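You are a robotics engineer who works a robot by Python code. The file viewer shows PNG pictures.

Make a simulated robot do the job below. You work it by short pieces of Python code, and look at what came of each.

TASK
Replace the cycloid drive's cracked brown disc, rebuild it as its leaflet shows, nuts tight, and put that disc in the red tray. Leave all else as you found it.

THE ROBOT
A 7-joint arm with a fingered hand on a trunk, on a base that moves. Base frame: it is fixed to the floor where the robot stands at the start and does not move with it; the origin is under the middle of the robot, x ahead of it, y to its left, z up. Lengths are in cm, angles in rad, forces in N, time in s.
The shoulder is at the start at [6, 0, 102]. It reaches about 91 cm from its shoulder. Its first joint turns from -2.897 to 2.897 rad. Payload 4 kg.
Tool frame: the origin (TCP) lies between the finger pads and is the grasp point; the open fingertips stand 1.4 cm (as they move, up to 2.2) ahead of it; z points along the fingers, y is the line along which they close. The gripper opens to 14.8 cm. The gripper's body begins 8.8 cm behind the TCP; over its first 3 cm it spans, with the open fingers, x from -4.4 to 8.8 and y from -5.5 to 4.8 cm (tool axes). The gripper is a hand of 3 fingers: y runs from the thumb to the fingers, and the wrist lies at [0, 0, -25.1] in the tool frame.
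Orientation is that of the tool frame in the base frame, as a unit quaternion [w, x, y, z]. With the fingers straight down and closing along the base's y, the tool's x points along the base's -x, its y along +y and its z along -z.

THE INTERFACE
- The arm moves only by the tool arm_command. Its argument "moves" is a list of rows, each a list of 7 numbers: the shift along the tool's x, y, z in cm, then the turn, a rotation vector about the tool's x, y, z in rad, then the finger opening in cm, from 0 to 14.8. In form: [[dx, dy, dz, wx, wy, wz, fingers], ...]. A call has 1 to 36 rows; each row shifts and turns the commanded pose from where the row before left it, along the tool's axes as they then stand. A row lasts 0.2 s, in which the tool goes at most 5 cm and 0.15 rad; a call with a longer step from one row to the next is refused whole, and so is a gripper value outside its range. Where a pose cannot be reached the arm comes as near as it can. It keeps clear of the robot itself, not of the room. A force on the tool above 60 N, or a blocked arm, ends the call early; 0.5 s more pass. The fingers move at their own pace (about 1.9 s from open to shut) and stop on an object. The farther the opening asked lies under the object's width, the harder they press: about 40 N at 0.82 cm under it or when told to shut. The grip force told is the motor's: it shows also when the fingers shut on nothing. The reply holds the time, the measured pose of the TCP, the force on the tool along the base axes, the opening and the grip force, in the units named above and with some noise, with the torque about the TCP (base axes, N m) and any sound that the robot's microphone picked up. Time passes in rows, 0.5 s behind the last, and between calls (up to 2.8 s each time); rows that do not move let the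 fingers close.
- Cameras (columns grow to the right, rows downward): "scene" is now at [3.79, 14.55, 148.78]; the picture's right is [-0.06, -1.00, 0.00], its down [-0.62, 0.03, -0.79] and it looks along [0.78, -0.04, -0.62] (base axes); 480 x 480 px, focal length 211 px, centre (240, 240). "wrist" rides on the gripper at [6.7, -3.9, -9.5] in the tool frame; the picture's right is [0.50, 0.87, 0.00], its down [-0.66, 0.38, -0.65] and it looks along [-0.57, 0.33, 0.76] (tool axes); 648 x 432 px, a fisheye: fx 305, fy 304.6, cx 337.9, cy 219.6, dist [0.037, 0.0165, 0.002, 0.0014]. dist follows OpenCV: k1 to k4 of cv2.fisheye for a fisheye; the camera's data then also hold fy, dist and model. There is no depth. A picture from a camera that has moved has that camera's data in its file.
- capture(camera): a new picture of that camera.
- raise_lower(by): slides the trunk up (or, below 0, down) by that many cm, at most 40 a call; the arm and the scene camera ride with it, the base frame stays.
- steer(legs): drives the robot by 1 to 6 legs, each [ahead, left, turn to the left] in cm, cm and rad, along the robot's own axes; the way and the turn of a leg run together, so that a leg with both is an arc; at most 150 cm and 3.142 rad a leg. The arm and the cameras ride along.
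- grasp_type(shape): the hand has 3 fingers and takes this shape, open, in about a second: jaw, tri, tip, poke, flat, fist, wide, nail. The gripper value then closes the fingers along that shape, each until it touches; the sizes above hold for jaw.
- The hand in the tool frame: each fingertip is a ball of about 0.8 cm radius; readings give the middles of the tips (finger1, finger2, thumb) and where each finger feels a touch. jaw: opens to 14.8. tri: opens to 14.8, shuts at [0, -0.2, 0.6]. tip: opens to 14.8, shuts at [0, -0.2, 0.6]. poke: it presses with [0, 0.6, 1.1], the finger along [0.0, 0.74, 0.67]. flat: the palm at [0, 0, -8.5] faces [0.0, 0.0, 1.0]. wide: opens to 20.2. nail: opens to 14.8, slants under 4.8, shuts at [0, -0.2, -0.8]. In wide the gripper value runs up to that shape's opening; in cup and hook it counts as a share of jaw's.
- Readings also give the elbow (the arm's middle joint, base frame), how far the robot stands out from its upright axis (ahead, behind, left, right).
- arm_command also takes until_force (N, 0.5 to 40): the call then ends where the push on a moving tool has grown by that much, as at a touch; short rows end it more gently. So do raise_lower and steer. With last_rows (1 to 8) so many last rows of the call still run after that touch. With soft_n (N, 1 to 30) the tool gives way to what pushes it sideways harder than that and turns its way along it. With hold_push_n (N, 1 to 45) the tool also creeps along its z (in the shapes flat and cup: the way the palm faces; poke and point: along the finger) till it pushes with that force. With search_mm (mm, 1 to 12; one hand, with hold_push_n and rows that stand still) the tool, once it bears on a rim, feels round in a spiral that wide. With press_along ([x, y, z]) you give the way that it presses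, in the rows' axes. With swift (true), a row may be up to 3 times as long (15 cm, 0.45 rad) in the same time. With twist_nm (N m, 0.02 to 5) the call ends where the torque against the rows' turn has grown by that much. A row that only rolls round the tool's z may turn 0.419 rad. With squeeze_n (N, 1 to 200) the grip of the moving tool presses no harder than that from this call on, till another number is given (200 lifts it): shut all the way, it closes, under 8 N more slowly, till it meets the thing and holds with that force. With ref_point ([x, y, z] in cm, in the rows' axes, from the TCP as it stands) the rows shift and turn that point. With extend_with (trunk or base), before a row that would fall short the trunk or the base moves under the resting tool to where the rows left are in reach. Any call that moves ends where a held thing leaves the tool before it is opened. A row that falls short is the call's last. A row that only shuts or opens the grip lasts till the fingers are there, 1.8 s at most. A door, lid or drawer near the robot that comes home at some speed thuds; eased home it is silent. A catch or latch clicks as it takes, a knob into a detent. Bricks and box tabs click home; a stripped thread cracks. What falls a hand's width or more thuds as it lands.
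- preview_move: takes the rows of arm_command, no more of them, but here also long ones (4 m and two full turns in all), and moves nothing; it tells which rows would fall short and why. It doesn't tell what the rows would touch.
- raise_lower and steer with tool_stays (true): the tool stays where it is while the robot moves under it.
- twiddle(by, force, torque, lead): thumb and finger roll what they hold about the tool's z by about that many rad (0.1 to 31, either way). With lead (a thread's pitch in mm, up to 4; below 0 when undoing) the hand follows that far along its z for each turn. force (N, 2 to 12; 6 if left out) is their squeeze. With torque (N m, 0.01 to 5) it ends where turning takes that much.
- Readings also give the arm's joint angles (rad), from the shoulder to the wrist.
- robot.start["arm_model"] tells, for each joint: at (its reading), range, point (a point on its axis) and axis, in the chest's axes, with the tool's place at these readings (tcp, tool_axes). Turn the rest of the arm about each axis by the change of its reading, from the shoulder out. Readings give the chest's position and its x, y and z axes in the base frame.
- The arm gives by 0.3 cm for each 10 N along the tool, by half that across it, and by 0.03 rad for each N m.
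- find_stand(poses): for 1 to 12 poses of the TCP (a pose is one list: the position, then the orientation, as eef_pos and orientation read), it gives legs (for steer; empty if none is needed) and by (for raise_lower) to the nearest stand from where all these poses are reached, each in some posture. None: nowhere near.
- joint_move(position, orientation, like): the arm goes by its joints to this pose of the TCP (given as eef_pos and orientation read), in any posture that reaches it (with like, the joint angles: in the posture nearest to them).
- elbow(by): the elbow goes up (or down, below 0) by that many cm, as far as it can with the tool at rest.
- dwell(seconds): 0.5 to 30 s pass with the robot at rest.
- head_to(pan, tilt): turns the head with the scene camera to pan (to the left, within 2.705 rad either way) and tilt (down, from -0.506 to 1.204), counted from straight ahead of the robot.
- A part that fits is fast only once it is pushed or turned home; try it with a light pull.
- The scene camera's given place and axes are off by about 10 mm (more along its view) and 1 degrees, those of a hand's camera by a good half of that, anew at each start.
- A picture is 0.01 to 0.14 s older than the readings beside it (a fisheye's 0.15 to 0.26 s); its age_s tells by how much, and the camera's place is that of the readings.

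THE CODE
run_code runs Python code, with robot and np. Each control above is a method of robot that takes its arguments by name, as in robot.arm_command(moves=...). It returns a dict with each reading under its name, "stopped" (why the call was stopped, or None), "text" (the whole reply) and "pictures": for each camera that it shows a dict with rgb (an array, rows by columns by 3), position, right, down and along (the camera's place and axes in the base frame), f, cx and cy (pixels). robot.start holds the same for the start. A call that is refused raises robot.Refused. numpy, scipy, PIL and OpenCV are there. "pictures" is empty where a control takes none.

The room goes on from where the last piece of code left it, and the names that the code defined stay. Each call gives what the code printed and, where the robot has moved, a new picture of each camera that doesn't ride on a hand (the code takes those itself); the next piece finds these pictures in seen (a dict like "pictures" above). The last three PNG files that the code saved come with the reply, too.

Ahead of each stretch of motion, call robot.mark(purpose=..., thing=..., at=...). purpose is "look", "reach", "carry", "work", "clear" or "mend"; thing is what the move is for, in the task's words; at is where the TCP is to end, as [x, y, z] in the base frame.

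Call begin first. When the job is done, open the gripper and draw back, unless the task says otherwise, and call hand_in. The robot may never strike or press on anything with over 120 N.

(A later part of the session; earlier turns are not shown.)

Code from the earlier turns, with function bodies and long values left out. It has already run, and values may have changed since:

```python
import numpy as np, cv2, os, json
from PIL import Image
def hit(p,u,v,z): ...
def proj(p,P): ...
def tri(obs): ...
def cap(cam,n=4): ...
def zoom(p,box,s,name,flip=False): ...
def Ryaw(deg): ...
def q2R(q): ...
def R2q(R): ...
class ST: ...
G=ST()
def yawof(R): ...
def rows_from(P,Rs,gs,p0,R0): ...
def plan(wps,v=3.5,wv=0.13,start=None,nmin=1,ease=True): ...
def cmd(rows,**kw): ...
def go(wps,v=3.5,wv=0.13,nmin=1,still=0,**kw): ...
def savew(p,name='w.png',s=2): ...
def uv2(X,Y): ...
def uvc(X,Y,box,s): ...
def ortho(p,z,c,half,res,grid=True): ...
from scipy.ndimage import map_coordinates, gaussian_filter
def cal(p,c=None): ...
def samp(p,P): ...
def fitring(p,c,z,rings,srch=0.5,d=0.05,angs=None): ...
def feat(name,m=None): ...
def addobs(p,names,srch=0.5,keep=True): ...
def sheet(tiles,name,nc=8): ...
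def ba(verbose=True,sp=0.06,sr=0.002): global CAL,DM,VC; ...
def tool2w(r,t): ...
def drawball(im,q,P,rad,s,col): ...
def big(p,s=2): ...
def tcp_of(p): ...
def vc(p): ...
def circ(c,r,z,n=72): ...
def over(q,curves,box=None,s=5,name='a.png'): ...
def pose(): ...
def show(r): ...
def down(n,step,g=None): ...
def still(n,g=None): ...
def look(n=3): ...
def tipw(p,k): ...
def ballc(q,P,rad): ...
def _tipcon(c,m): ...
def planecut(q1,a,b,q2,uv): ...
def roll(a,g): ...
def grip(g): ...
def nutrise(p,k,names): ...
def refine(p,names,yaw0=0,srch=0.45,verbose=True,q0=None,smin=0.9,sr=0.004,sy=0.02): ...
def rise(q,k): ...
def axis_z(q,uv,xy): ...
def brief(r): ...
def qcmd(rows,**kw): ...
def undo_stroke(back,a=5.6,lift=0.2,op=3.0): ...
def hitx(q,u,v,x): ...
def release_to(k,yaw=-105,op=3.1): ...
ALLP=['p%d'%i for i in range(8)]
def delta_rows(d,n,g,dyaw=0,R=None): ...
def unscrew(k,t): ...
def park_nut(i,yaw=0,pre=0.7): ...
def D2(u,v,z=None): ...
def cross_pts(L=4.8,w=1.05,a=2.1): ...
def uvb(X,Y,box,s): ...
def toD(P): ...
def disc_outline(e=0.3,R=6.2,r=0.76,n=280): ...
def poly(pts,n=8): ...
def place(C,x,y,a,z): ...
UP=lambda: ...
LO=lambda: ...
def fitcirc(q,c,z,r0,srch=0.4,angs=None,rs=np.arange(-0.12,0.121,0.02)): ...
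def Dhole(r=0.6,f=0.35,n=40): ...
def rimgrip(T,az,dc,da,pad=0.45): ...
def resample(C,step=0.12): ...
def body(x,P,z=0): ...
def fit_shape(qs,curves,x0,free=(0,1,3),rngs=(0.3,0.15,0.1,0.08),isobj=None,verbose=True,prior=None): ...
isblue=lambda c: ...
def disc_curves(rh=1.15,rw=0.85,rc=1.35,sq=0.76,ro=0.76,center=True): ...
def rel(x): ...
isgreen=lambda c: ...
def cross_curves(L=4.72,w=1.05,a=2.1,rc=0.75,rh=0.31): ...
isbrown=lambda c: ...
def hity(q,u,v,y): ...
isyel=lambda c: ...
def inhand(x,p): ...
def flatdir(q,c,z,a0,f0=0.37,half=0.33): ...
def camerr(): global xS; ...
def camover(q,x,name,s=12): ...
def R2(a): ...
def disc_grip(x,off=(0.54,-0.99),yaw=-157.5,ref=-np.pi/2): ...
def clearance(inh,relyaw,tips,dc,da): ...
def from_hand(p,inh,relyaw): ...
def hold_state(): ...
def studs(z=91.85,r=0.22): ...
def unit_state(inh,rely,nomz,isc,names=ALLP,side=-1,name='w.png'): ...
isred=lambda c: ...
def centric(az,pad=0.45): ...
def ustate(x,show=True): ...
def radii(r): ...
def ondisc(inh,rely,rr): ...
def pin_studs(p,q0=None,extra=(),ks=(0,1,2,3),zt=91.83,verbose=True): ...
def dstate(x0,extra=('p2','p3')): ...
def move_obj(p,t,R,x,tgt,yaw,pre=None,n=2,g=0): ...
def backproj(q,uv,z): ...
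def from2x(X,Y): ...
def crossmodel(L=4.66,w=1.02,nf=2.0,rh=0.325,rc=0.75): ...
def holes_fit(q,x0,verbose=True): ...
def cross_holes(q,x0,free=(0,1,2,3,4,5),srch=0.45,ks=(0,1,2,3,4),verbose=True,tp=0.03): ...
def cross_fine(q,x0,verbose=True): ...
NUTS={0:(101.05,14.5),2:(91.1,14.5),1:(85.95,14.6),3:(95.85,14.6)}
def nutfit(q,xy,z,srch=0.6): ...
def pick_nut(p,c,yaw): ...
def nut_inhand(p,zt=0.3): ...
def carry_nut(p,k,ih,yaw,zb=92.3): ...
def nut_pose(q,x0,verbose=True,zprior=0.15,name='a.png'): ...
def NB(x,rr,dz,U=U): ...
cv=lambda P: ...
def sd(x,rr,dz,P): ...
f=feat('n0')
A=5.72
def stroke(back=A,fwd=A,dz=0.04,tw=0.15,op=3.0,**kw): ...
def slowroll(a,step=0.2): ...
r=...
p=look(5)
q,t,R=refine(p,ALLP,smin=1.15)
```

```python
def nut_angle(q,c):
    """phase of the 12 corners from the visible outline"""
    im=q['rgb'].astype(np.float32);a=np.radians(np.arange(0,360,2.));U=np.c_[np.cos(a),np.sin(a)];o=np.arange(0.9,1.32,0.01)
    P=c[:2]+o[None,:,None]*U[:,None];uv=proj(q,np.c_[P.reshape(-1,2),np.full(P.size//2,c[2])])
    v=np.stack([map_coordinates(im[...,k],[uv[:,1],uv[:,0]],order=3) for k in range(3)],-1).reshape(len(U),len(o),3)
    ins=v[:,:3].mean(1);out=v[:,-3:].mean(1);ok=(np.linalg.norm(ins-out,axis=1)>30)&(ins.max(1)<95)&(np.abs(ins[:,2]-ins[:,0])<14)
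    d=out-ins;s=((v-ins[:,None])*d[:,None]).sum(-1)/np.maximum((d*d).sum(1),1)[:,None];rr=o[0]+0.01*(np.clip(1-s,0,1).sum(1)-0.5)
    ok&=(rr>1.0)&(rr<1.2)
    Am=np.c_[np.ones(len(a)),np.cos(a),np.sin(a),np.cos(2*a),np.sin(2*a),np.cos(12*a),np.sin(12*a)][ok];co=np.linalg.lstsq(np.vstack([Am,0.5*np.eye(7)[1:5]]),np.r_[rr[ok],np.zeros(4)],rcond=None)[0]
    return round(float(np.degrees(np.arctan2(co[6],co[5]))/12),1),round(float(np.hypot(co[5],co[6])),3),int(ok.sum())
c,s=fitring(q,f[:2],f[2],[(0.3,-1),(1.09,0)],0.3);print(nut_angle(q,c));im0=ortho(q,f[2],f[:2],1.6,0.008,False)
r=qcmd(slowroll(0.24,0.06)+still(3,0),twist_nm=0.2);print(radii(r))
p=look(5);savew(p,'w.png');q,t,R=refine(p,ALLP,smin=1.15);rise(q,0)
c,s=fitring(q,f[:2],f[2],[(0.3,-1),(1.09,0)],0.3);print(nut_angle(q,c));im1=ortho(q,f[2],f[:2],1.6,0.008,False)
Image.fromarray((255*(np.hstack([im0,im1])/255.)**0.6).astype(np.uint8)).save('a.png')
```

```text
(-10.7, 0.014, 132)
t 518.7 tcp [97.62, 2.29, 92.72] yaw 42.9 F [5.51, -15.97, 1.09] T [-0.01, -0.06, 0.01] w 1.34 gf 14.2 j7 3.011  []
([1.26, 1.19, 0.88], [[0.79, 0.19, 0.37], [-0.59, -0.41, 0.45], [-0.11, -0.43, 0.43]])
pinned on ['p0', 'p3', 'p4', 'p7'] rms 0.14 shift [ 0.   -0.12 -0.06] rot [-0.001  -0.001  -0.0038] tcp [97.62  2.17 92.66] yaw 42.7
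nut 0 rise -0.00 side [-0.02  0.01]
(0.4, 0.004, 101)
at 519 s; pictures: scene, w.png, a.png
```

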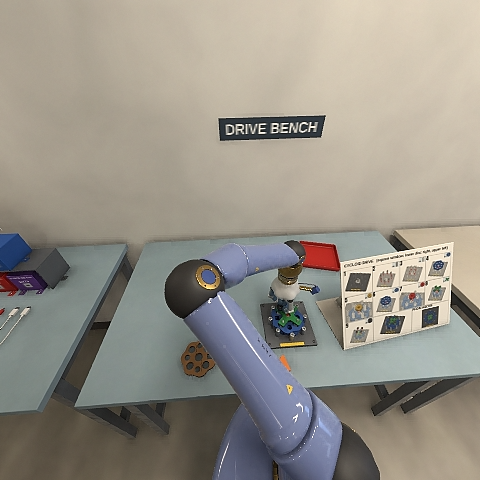

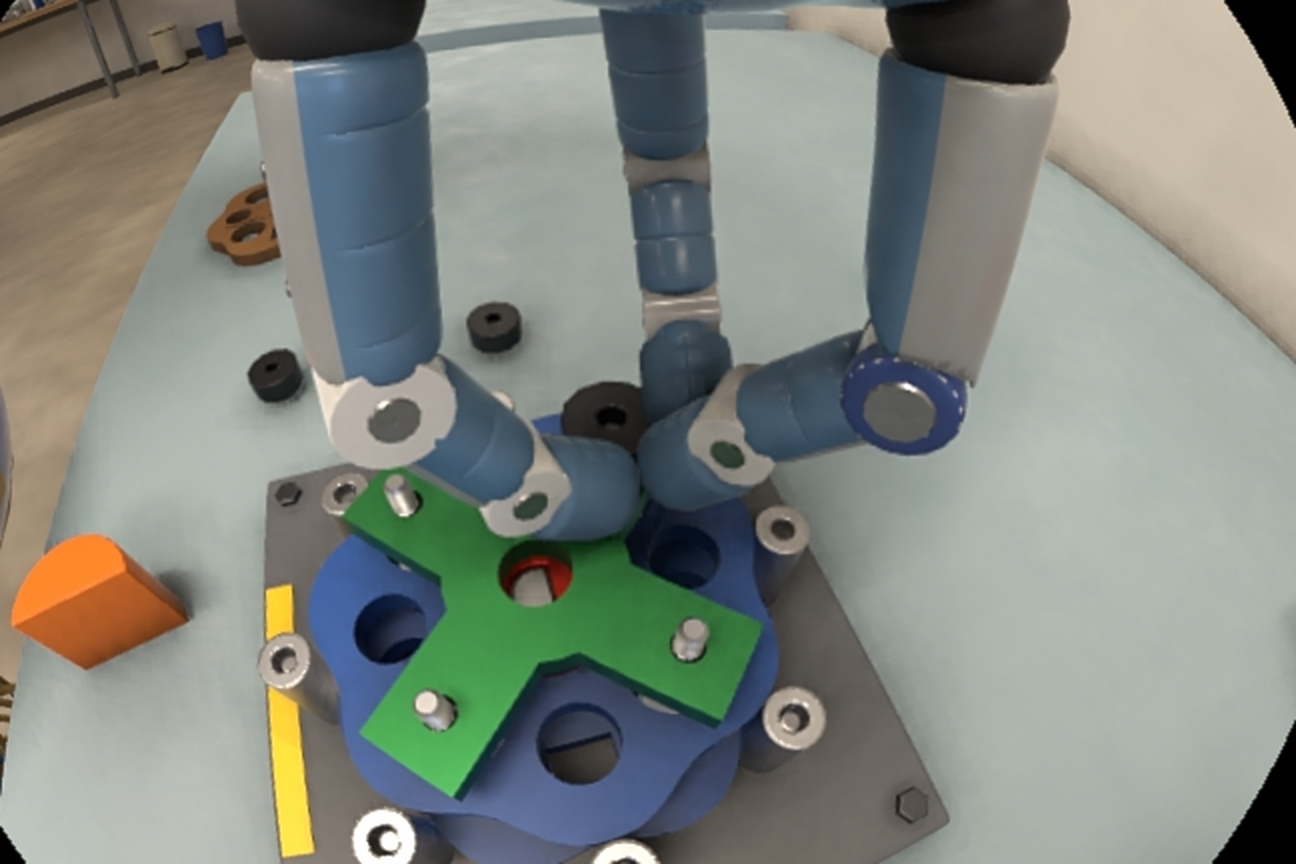

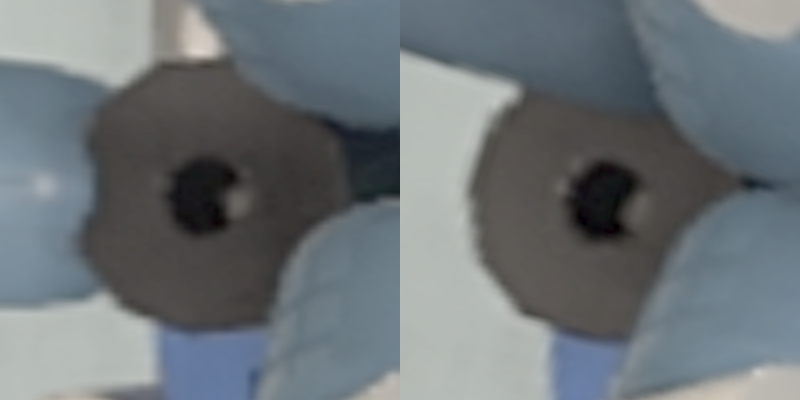

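```python
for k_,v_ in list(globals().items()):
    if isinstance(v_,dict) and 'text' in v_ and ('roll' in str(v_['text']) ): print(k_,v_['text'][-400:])
# the commanded pose lies 0.25 nearer the stud than the measured one (17 N sideways)
tc=t-np.array([5.5,-16,1.1])*np.array([0.015,0.015,0.03])
d=np.array([f[0],f[1],92.55])-tc;print(d)
rows=grip(3.2)+delta_rows(d,1,3.2,R=R)+roll(-2.4,3.2)+still(2,3.2)
r=qcmd(rows)
p=look(5);savew(p,'w.png');q,t,R=refine(p,ALLP,smin=1.15);rise(q,0);print(t-f)
c,s=fitring(q,f[:2],f[2],[(0.3,-1),(1.09,0)],0.3);print(nut_angle(q,c));im0=ortho(q,f[2],f[:2],1.6,0.004,False)
Image.fromarray((255*(im0/255.)**0.6).astype(np.uint8)).save('a.png')
```

```text
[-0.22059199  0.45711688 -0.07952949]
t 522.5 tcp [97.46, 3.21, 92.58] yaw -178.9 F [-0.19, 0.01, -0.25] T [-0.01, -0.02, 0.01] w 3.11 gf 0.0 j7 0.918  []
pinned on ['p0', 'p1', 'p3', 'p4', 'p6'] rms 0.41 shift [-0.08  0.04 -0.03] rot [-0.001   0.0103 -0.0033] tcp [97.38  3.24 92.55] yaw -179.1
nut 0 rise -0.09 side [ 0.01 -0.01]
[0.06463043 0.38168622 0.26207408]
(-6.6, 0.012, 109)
at 522 s; pictures: scene, w.png, a.png
```

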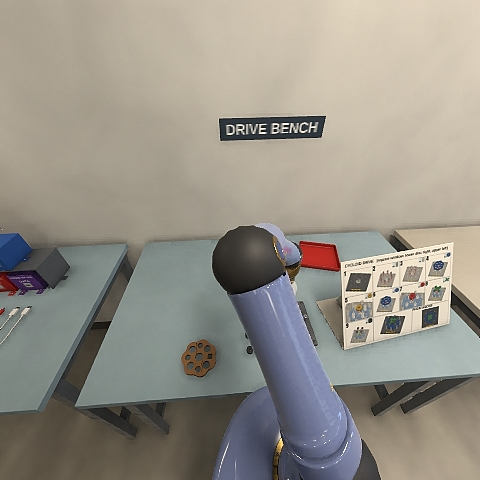

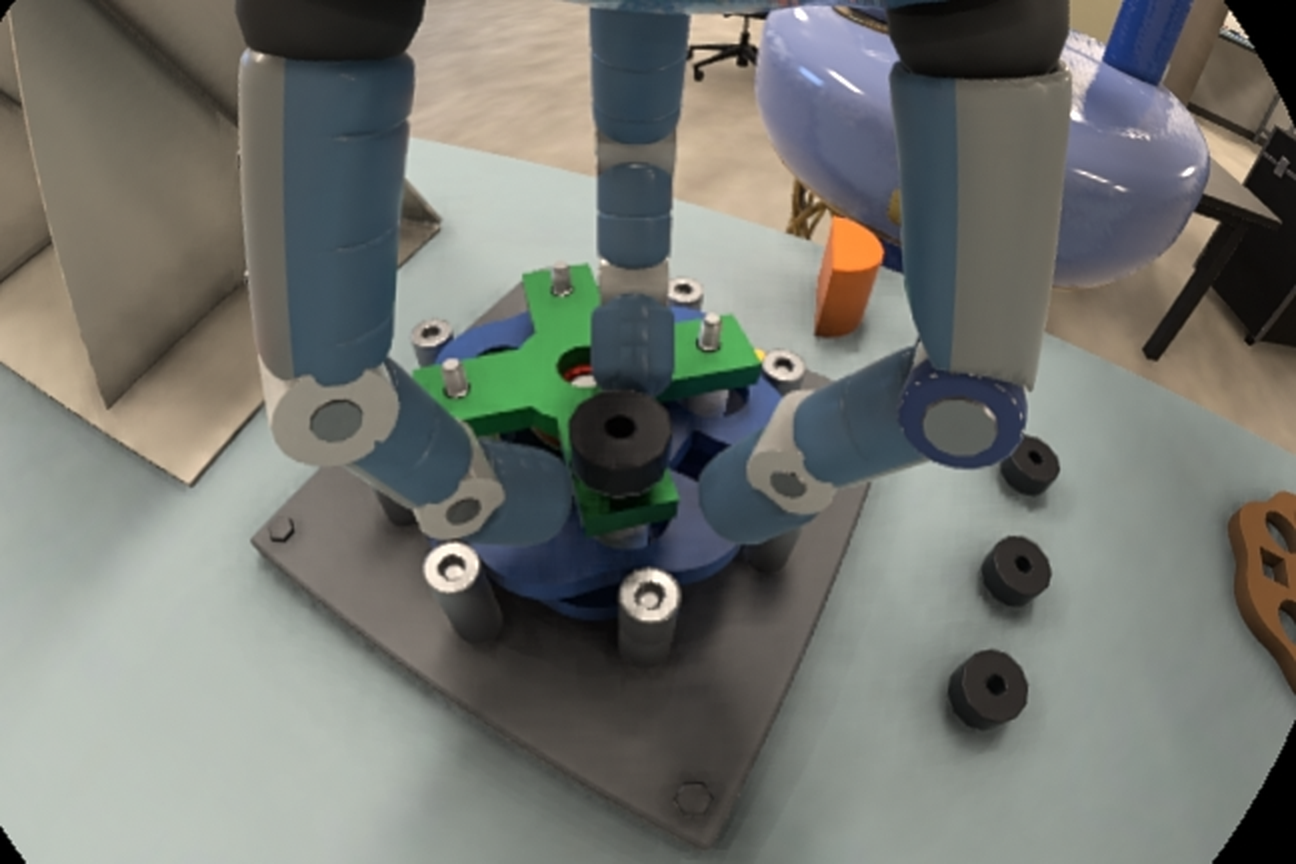

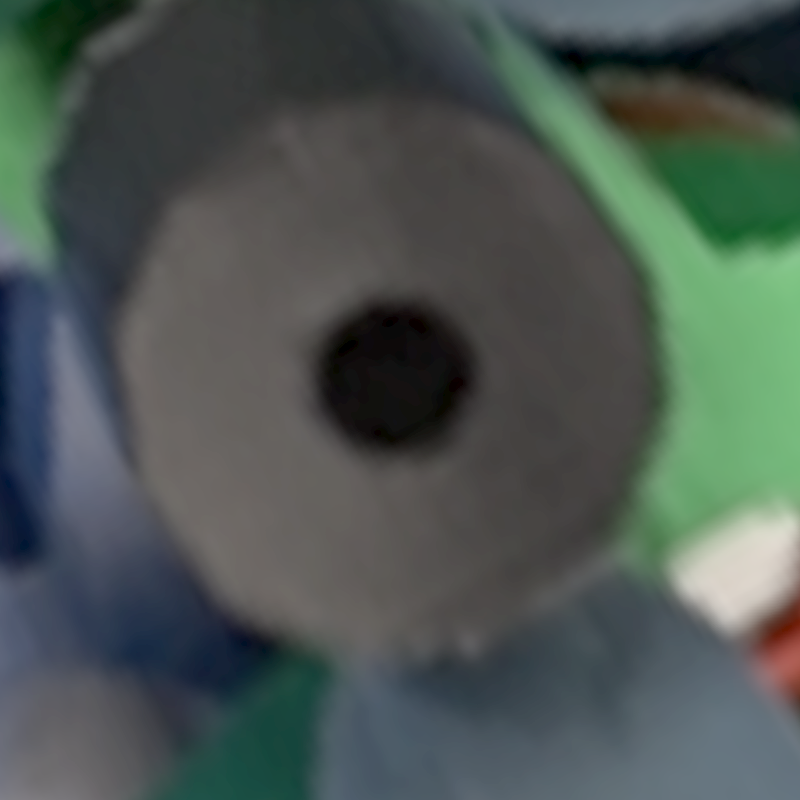

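```python
d=np.array([c[0]*0.5+f[0]*0.5,c[1]*0.5+f[1]*0.5,92.52])-t;print(d)
r=qcmd(delta_rows(d,1,3.2,R=R)+still(1,3.2)+grip(0)+still(2,0),squeeze_n=22);print(radii(r))
for i in range(4):
    r=qcmd(slowroll(0.1,0.1),twist_nm=0.25);print(radii(r))
    if r['torque'][2]>0.33 or r['stopped']: break
p=look(5);savew(p,'w.png')
```

```text
[-0.01085567 -0.37374584 -0.02817415]
t 524.4 tcp [97.35, 2.92, 92.46] yaw -179.1 F [-0.46, 0.09, 1.17] T [0.0, 0.02, 0.0] w 1.13 gf 22.2 j7 0.909  []
([1.24, 1.16, 1.22], [[1.06, 0.47, 0.45], [-0.82, 0.6, 0.48], [0.03, -1.03, 0.54]])
t 525.1 tcp [97.31, 2.92, 92.46] yaw 175.1 F [-0.7, 0.9, 0.6] T [0.03, -0.01, 0.01] w 1.13 gf 21.7 j7 0.983  []
([1.45, 1.24, 1.22], [[1.24, 0.35, 0.51], [-0.65, 0.87, 0.49], [0.04, -1.06, 0.52]])
t 525.7 tcp [97.2, 2.84, 92.46] yaw 169.5 F [-2.2, 3.1, 0.3] T [0.02, -0.03, 0.06] w 1.08 gf 22.4 j7 1.065  []
([1.52, 1.07, 1.22], [[1.35, 0.23, 0.49], [-0.42, 0.77, 0.5], [0.11, -1.1, 0.53]])
t 526.3 tcp [97.13, 2.96, 92.51] yaw 163.7 F [-3.3, 2.9, 0.0] T [0.0, 0.04, 0.13] w 1.07 gf 22.3 j7 1.15  []
([1.55, 1.15, 1.22], [[1.38, 0.07, 0.5], [-0.36, 0.86, 0.33], [0.1, -1.08, 0.45]])
t 526.9 tcp [97.36, 2.79, 92.49] yaw 158.0 F [2.5, 1.7, 0.1] T [0.02, 0.04, -0.01] w 1.04 gf 22.2 j7 1.23  []
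([1.17, 1.22, 1.26], [[1.04, -0.08, 0.35], [-0.57, 0.98, 0.43], [0.01, -1.08, 0.64]])
at 527 s; pictures: scene, w.png
```

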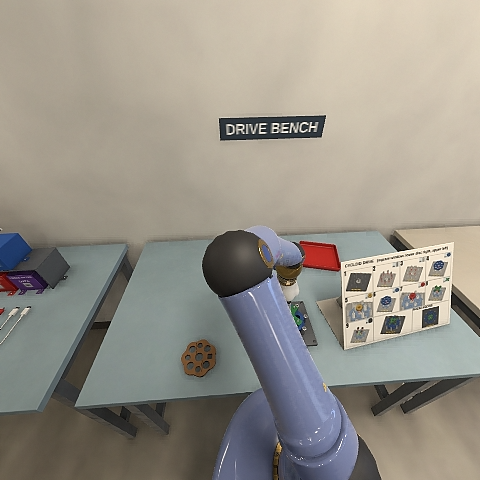

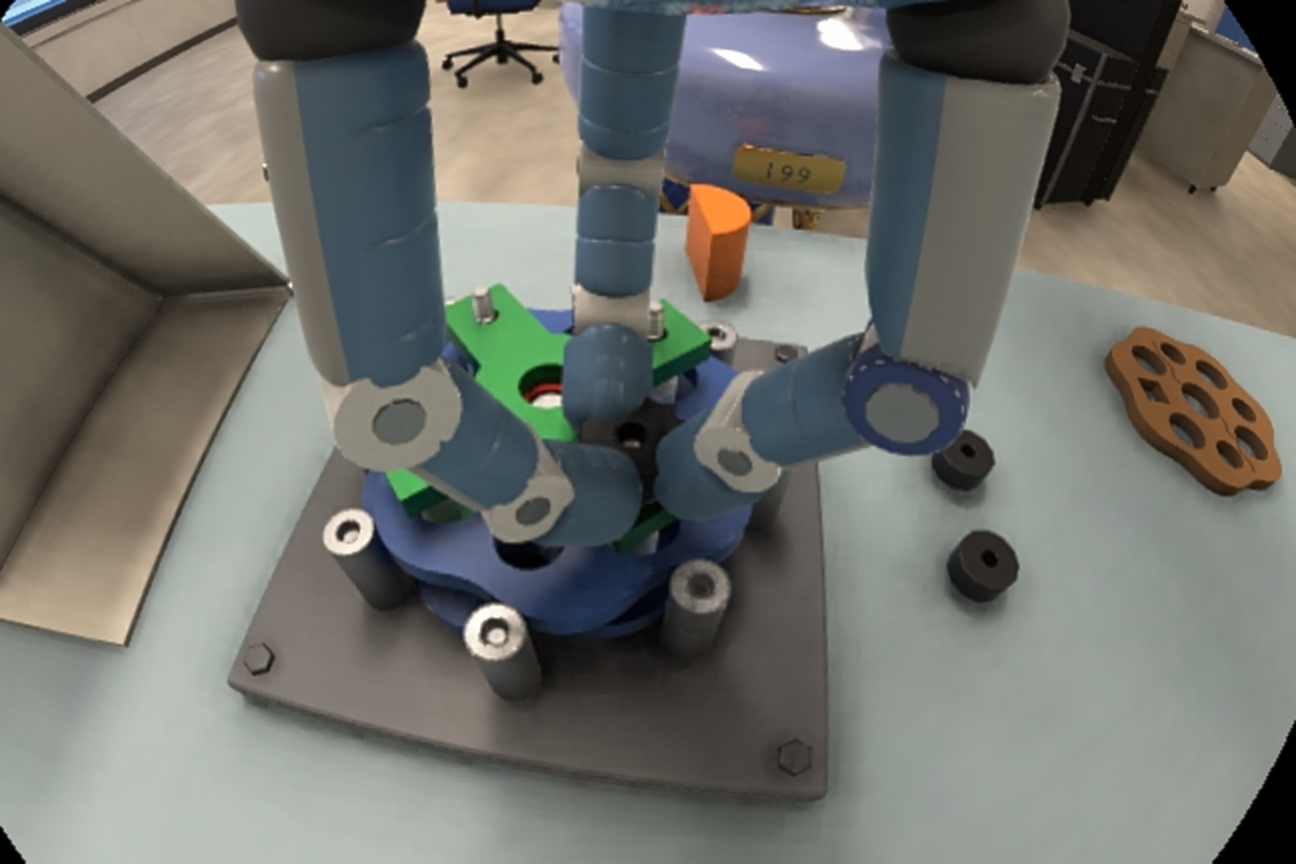

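```python
r=qcmd(grip(3.0)+down(1,-0.08,3.0)+grip(0)+still(1,0),squeeze_n=15);print(radii(r))
r=qcmd(slowroll(0.6,0.3),twist_nm=0.2);print(radii(r));print(r['text'].split('\n')[-1])
p=look(5);savew(p,'w.png')
```

```text
t 529.4 tcp [97.27, 2.73, 92.6] yaw 157.9 F [-0.24, -0.33, 0.43] T [0.01, -0.03, -0.01] w 1.9 gf 11.5 j7 1.23  []
([1.53, 1.5, 1.69], [[1.06, 0.49, 0.64], [-0.92, 0.48, 0.51], [0.0, -1.21, 0.55]])
t 530.3 tcp [97.25, 2.86, 92.63] yaw 123.7 F [0.9, -0.7, -0.3] T [-0.02, -0.07, 0.12] w 1.74 gf 15.2 j7 1.744  []
([1.51, 1.39, 1.71], [[1.14, 0.17, 0.52], [-0.72, 0.85, 0.48], [0.03, -1.16, 0.62]])
head pan, tilt: [-0.056, 0.667]
at 530 s; pictures: scene, w.png
```

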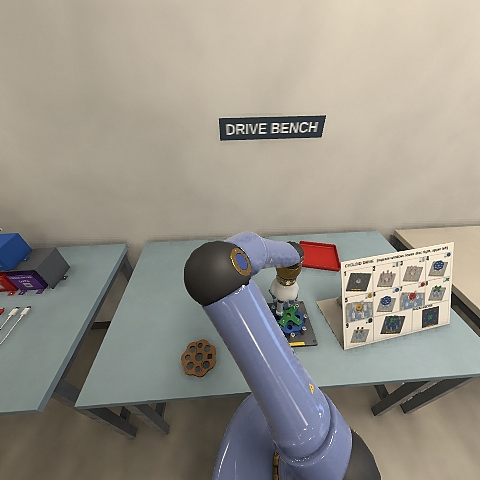

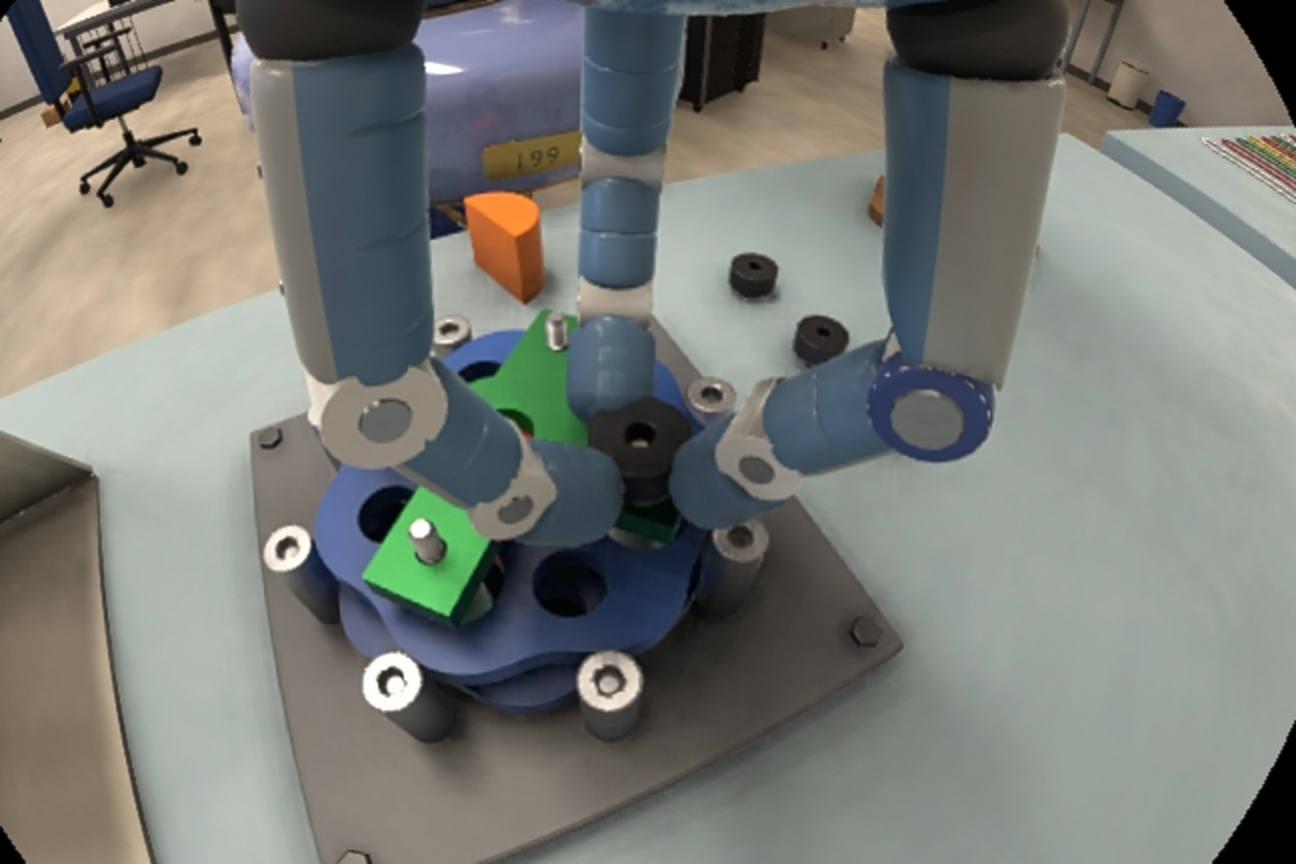

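```python
r=qcmd(grip(3.0)+still(1,3.0))
p=look(24);savew(p,'w.png');q,t,R=refine(p,ALLP,smin=1.15);rise(q,0)
def unroll(q,c,name='a.png'):
    im=q['rgb'].astype(np.float32);a=np.radians(np.arange(0,360,0.4));U=np.c_[np.cos(a),np.sin(a)]
    rows=[]
    for rr in np.arange(0.2,1.35,0.006):
        uv=proj(q,np.c_[c[:2]+rr*U,np.full(len(a),c[2])]);rows.append(np.stack([map_coordinates(im[...,k],[uv[:,1],uv[:,0]],order=3) for k in range(3)],-1))
    for dz in np.arange(0,1.2,0.008):
        uv=proj(q,np.c_[c[:2]+1.09*U,np.full(len(a),c[2]-dz)]);rows.append(np.stack([map_coordinates(im[...,k],[uv[:,1],uv[:,0]],order=3) for k in range(3)],-1))
    o=np.clip(np.array(rows)/110,0,1)**0.7*255;o=o.astype(np.uint8).copy()
    for d_ in range(0,360,30): cv2.line(o,(int(d_/0.4),0),(int(d_/0.4),8),(255,0,0),1);cv2.putText(o,str(d_),(int(d_/0.4)+2,20),0,0.4,(255,0,0),1)
    if name: Image.fromarray(o).resize((1350,int(o.shape[0]*1.5))).save(name)
    return o
c,s=fitring(q,f[:2],f[2],[(0.3,-1),(1.09,0)],0.3);print(c-f,nut_angle(q,c),t-f);oA=unroll(q,c);qA=q
```

```text
t 531.7 tcp [97.22, 2.86, 92.68] yaw 123.9 F [0.58, -0.49, -0.19] T [-0.01, 0.0, -0.01] w 3.02 gf 0.0 j7 1.744  []
pinned on ['p0', 'p4', 'p6', 'p7'] rms 0.14 shift [-0.09 -0.05 -0.06] rot [ 0.0001 -0.0029 -0.0019] tcp [97.13  2.81 92.62] yaw 123.8
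nut 0 rise 0.09 side [-0.01 -0.02]
[-0.07023813  0.0128808   0.        ] (-9.3, 0.007, 95) [-0.18529102 -0.05298721  0.33163558]
at 532 s; pictures: scene, w.png, a.png
```

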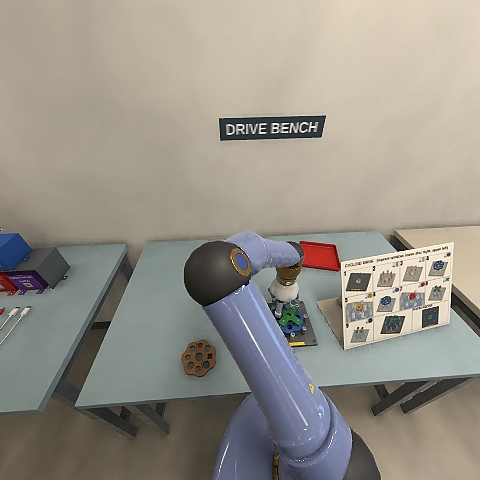

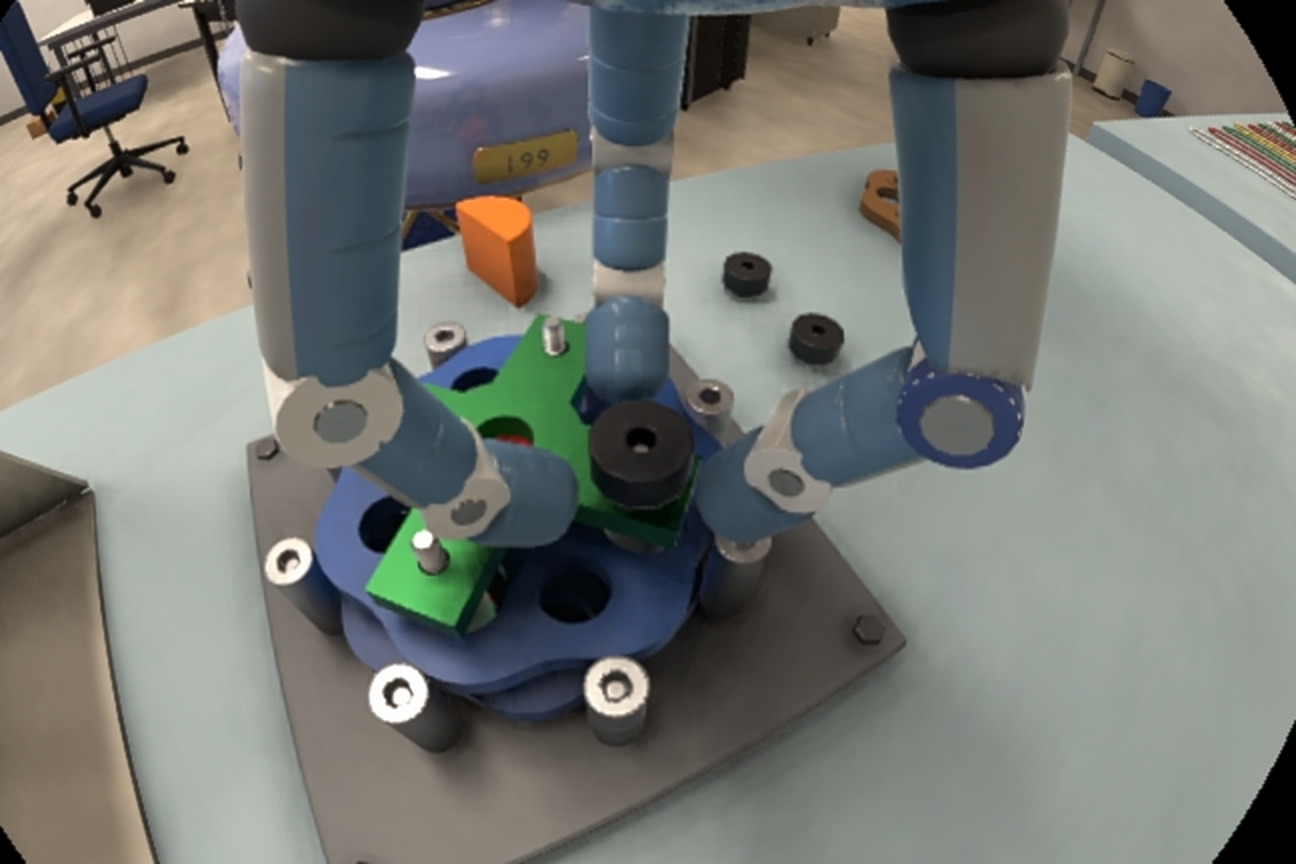

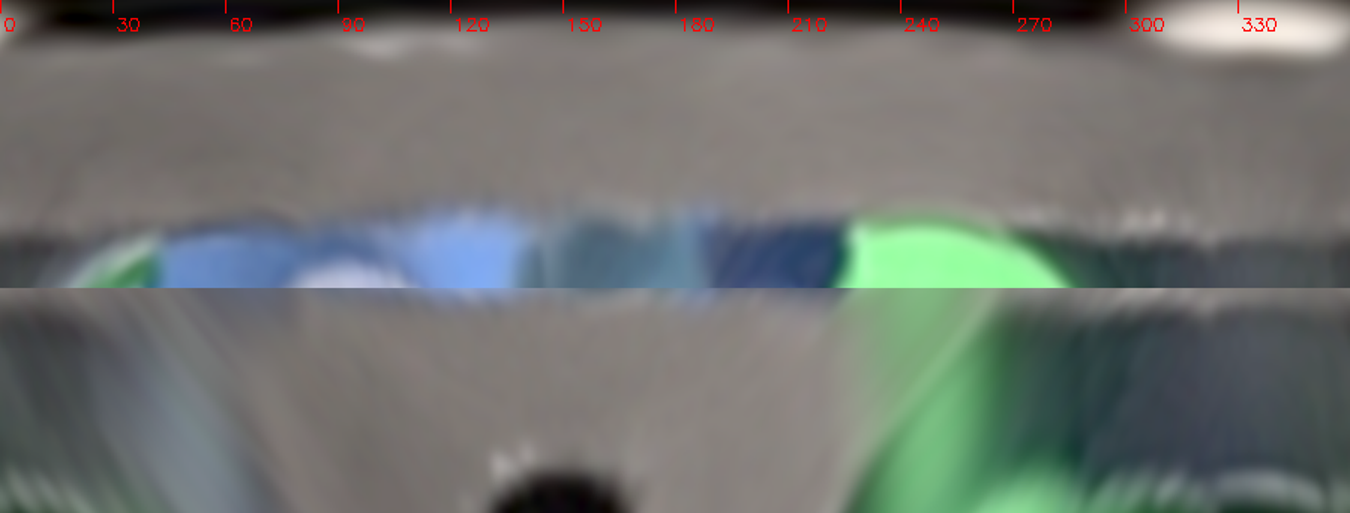

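```python
def to_nut(k,yaw_now,yaw,op=3.5):
    """yaw_now: unwrapped yaw of the hand"""
    t0,R0=pose();x,y=NUTS[k]
    robot.mark(purpose="reach",thing="next nut on the bench",at=[x,y,86.65])
    u=np.array([x,y])-t0[:2];L=np.linalg.norm(u);u/=L;Y=lambda s:yaw_now+(yaw-yaw_now)*s
    rows=down(1,-0.5,3.1)+down(1,-1.0,3.2)
    G.grip=3.2
    rows+=plan([([*(t0[:2]+0.12*L*u),95.0],Y(0.15),op),([*(t0[:2]+0.4*L*u),95.2],Y(0.4),op),([*(t0[:2]+0.72*L*u),94.0],Y(0.68),op),([*(t0[:2]+0.95*L*u),91.2],Y(0.87),op),([x,y,88.7],yaw,op)],v=2.6,wv=0.147,start=(t0+[0,0,1.5],R0))+still(2,op)
    qcmd(rows)
    p=look(5);q=cal(p);savew(p,'w.png');c,s=nutfit(q,NUTS[k],86.4);print('nut',k,np.round(c,2),round(s,2));return p,c,s
p,c,s=to_nut(2,yawof(R)-360,-62)
```

```text
t 537.1 tcp [91.08, 14.67, 88.58] yaw -62.4 F [-0.09, 0.09, -0.22] T [-0.03, 0.03, -0.01] w 3.42 gf 0.0 j7 -0.55  []
nut 2 [91.14 14.83 86.4 ] 1.61
at 537 s; pictures: scene, w.png
```

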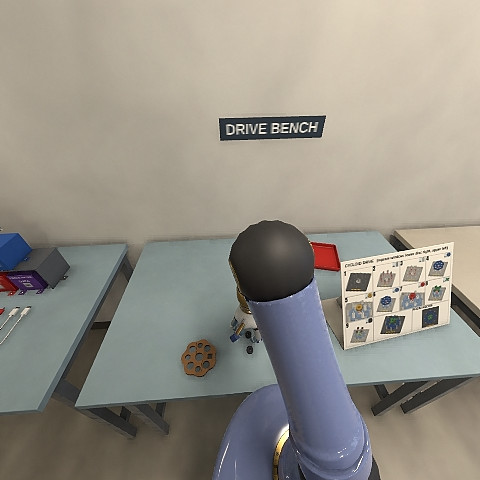

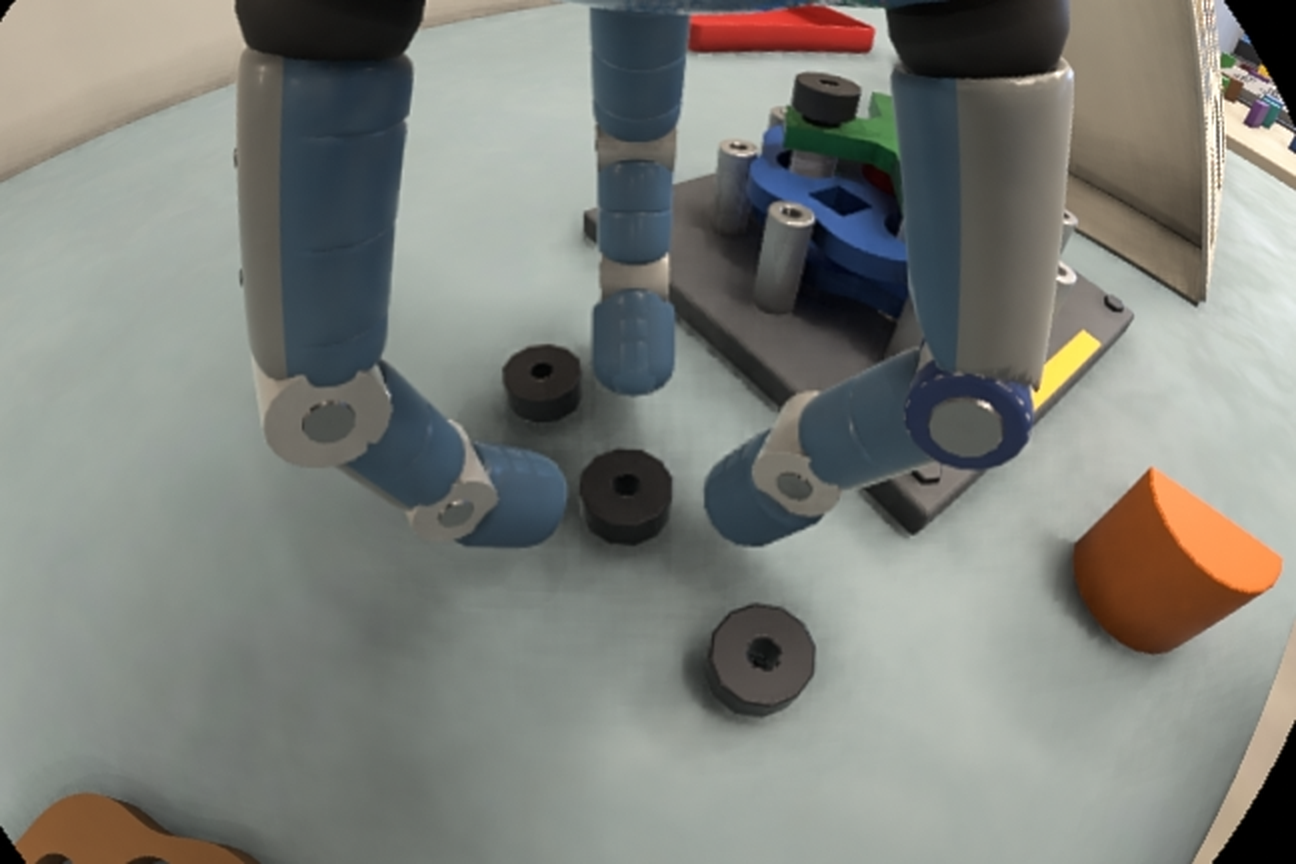

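```python
def pick_nut(p,c,yaw,sq=9):
    t0,R0=tcp_of(p);T=np.array([c[0],c[1],86.6])
    rows=plan([(T+[0,0,0.7],yaw,3.3),(T,yaw,3.3)],v=0.8,wv=0.1,start=(t0,R0))+still(1,3.3)+grip(0)+still(1,0)
    r=qcmd(rows,squeeze_n=sq);print(radii(r))
    p=look(5);t,R=tcp_of(p);q=cal(p);c2,s=fitring(q,t[:2],86.4,[(0.3,-1),(1.09,0)],0.5);ih=R.inv().apply(c2-t);print('in hand',np.round(ih,2),round(s,2))
    im,box=over(q,[(circ(c2,1.09,c2[2]),(255,0,0)),(circ(c2,0.3,c2[2]),(255,0,0))],s=8,name='b.png')
    return p,ih
def above(k,ih):
    p=look(6);savew(p,'w.png');q,t,R=refine(p,ALLP,smin=1.15)
    c,s=fitring(q,(t+R.apply(ih))[:2],t[2]-ih[2],[(0.3,-1),(1.09,0)],0.4);print('nut in hand',np.round(R.inv().apply(c-t),2),'off stud',np.round(c-feat('n%d'%k),2),round(s,2))
    im,box=over(q,[(circ(c,1.09,c[2]),(255,0,0)),(circ(c,0.3,c[2]),(255,0,0)),(circ(c,1.09,c[2]-1.0),(0,255,255)),(circ(feat('n%d'%k),0.3,90.88),(255,255,0))],s=10)
    return p,q,t,R,c
p,ih=pick_nut(p,c,-60)
if G.r['width']>1.3 and np.hypot(ih[0],ih[1])<0.5:
    r=carry_nut(p,2,ih,75)
    p,q,t,R,c=above(2,ih)
```

```text
t 539.7 tcp [91.17, 14.7, 86.65] yaw -60.1 F [0.24, 0.1, -0.01] T [0.01, 0.01, 0.01] w 1.95 gf 9.9 j7 -0.613  []
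([1.68, 1.75, 1.61], [[0.92, 0.61, 0.62], [-0.96, 0.62, 0.52], [0.0, -1.03, 0.55]])
in hand [0.01 0.09 0.25] 1.42
t 544.2 tcp [92.76, -2.08, 94.1] yaw 74.9 F [0.12, 0.14, -0.21] T [0.0, 0.02, -0.02] w 1.95 gf 8.9 j7 -2.993  []
([1.68, 1.75, 1.61], [[1.0, 0.58, 0.51], [-1.01, 0.62, 0.51], [-0.04, -0.95, 0.52]])
pinned on ['p0', 'p2', 'p5', 'p6', 'p7'] rms 0.22 shift [-0.08 -0.05 -0.07] rot [ 0.0006  0.0011 -0.0032] tcp [92.68 -2.12 94.03] yaw 74.7
nut in hand [0.02 0.07 0.25] off stud [0.19 0.04 1.5 ] 1.56
at 544 s; pictures: scene, b.png, w.png, a.png
```

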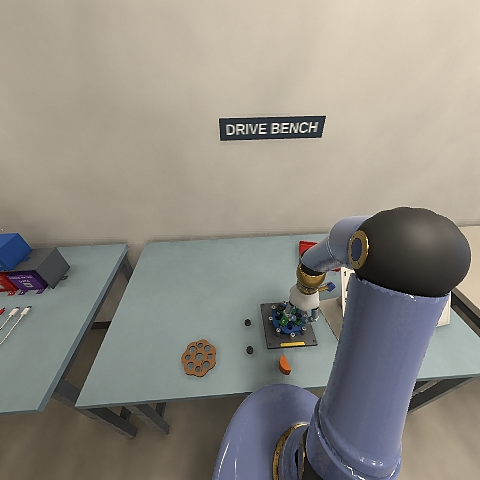

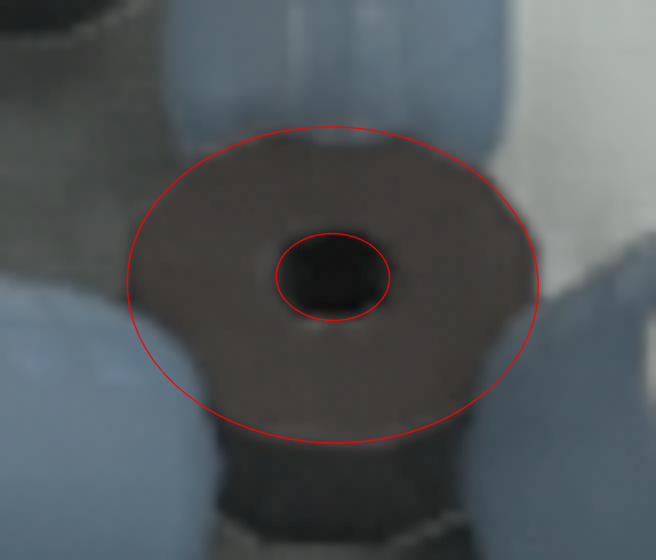

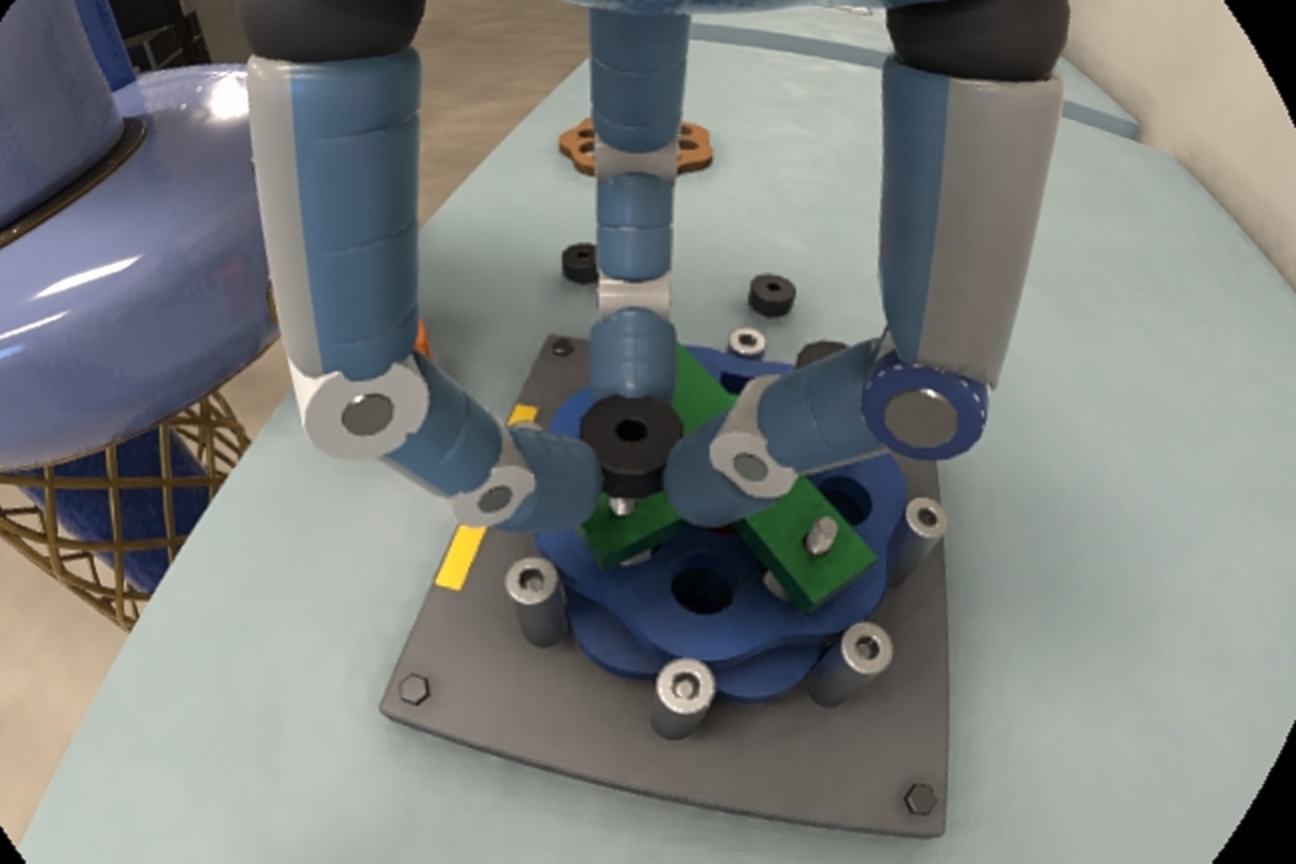

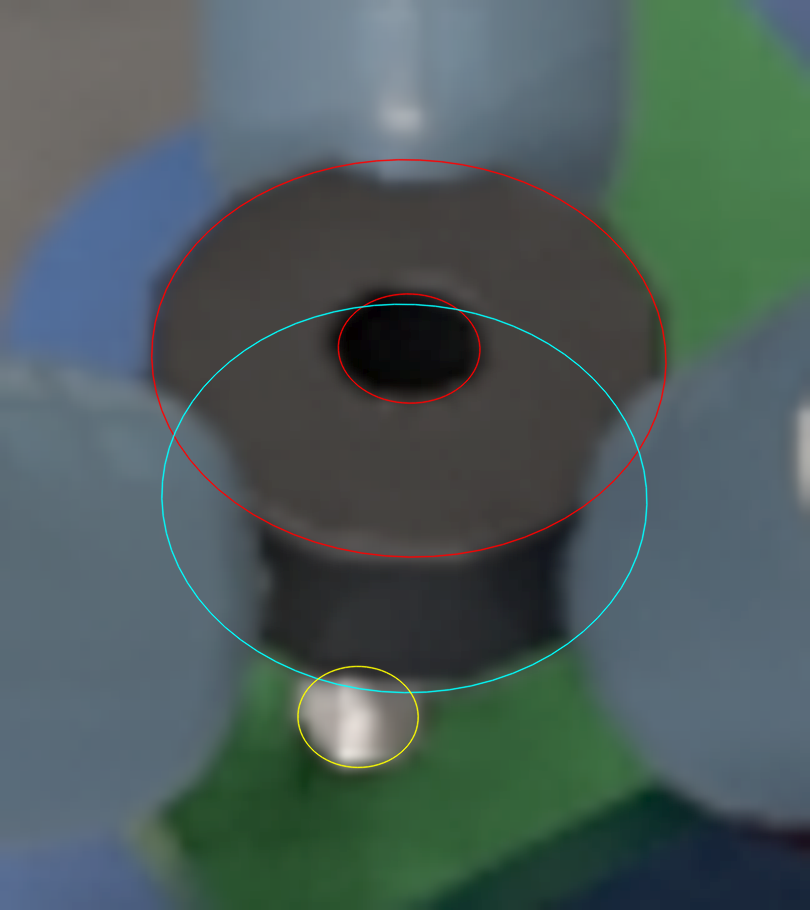

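```python
def lower_nut(k,R,c):
    f=feat('n%d'%k);d=(f-c)[:2]
    r=qcmd(delta_rows([d[0],d[1],-0.25],2,0,0,R=R)+down(12,0.1,0),until_force=4)
    p=look(5);savew(p,'w.png');q,t,R=refine(p,ALLP,smin=1.15);dz=rise(q,k);print('tcp-nut',np.round(t-f,2),radii(r));return p,q,t,R,dz
p,q,t,R,dz=lower_nut(2,R,c)
```

```text
t 547.0 tcp [92.48, -2.3, 92.95] yaw 74.9 F [2.8, -0.5, -1.2] T [0.0, -0.06, 0.02] w 1.94 gf 9.3 j7 -2.897 stopped in row 11: the force on the tool changed by as much as was asked; the commanded pose now lies on the row's line, as far along as the tool got []
pinned on ['p0', 'p2', 'p5', 'p6', 'p7'] rms 0.36 shift [-0.03  0.06  0.02] rot [ 0.0007 -0.0002 -0.0009] tcp [92.45 -2.24 92.97] yaw 74.8
nut 2 rise 0.34 side [0.01 0.  ]
tcp-nut [ 0.03 -0.08  0.68] ([1.6, 1.69, 1.58], [[1.02, 0.59, 0.5], [-1.06, 0.5, 0.45], [0.03, -1.08, 0.62]])
at 547 s; pictures: scene, w.png
```

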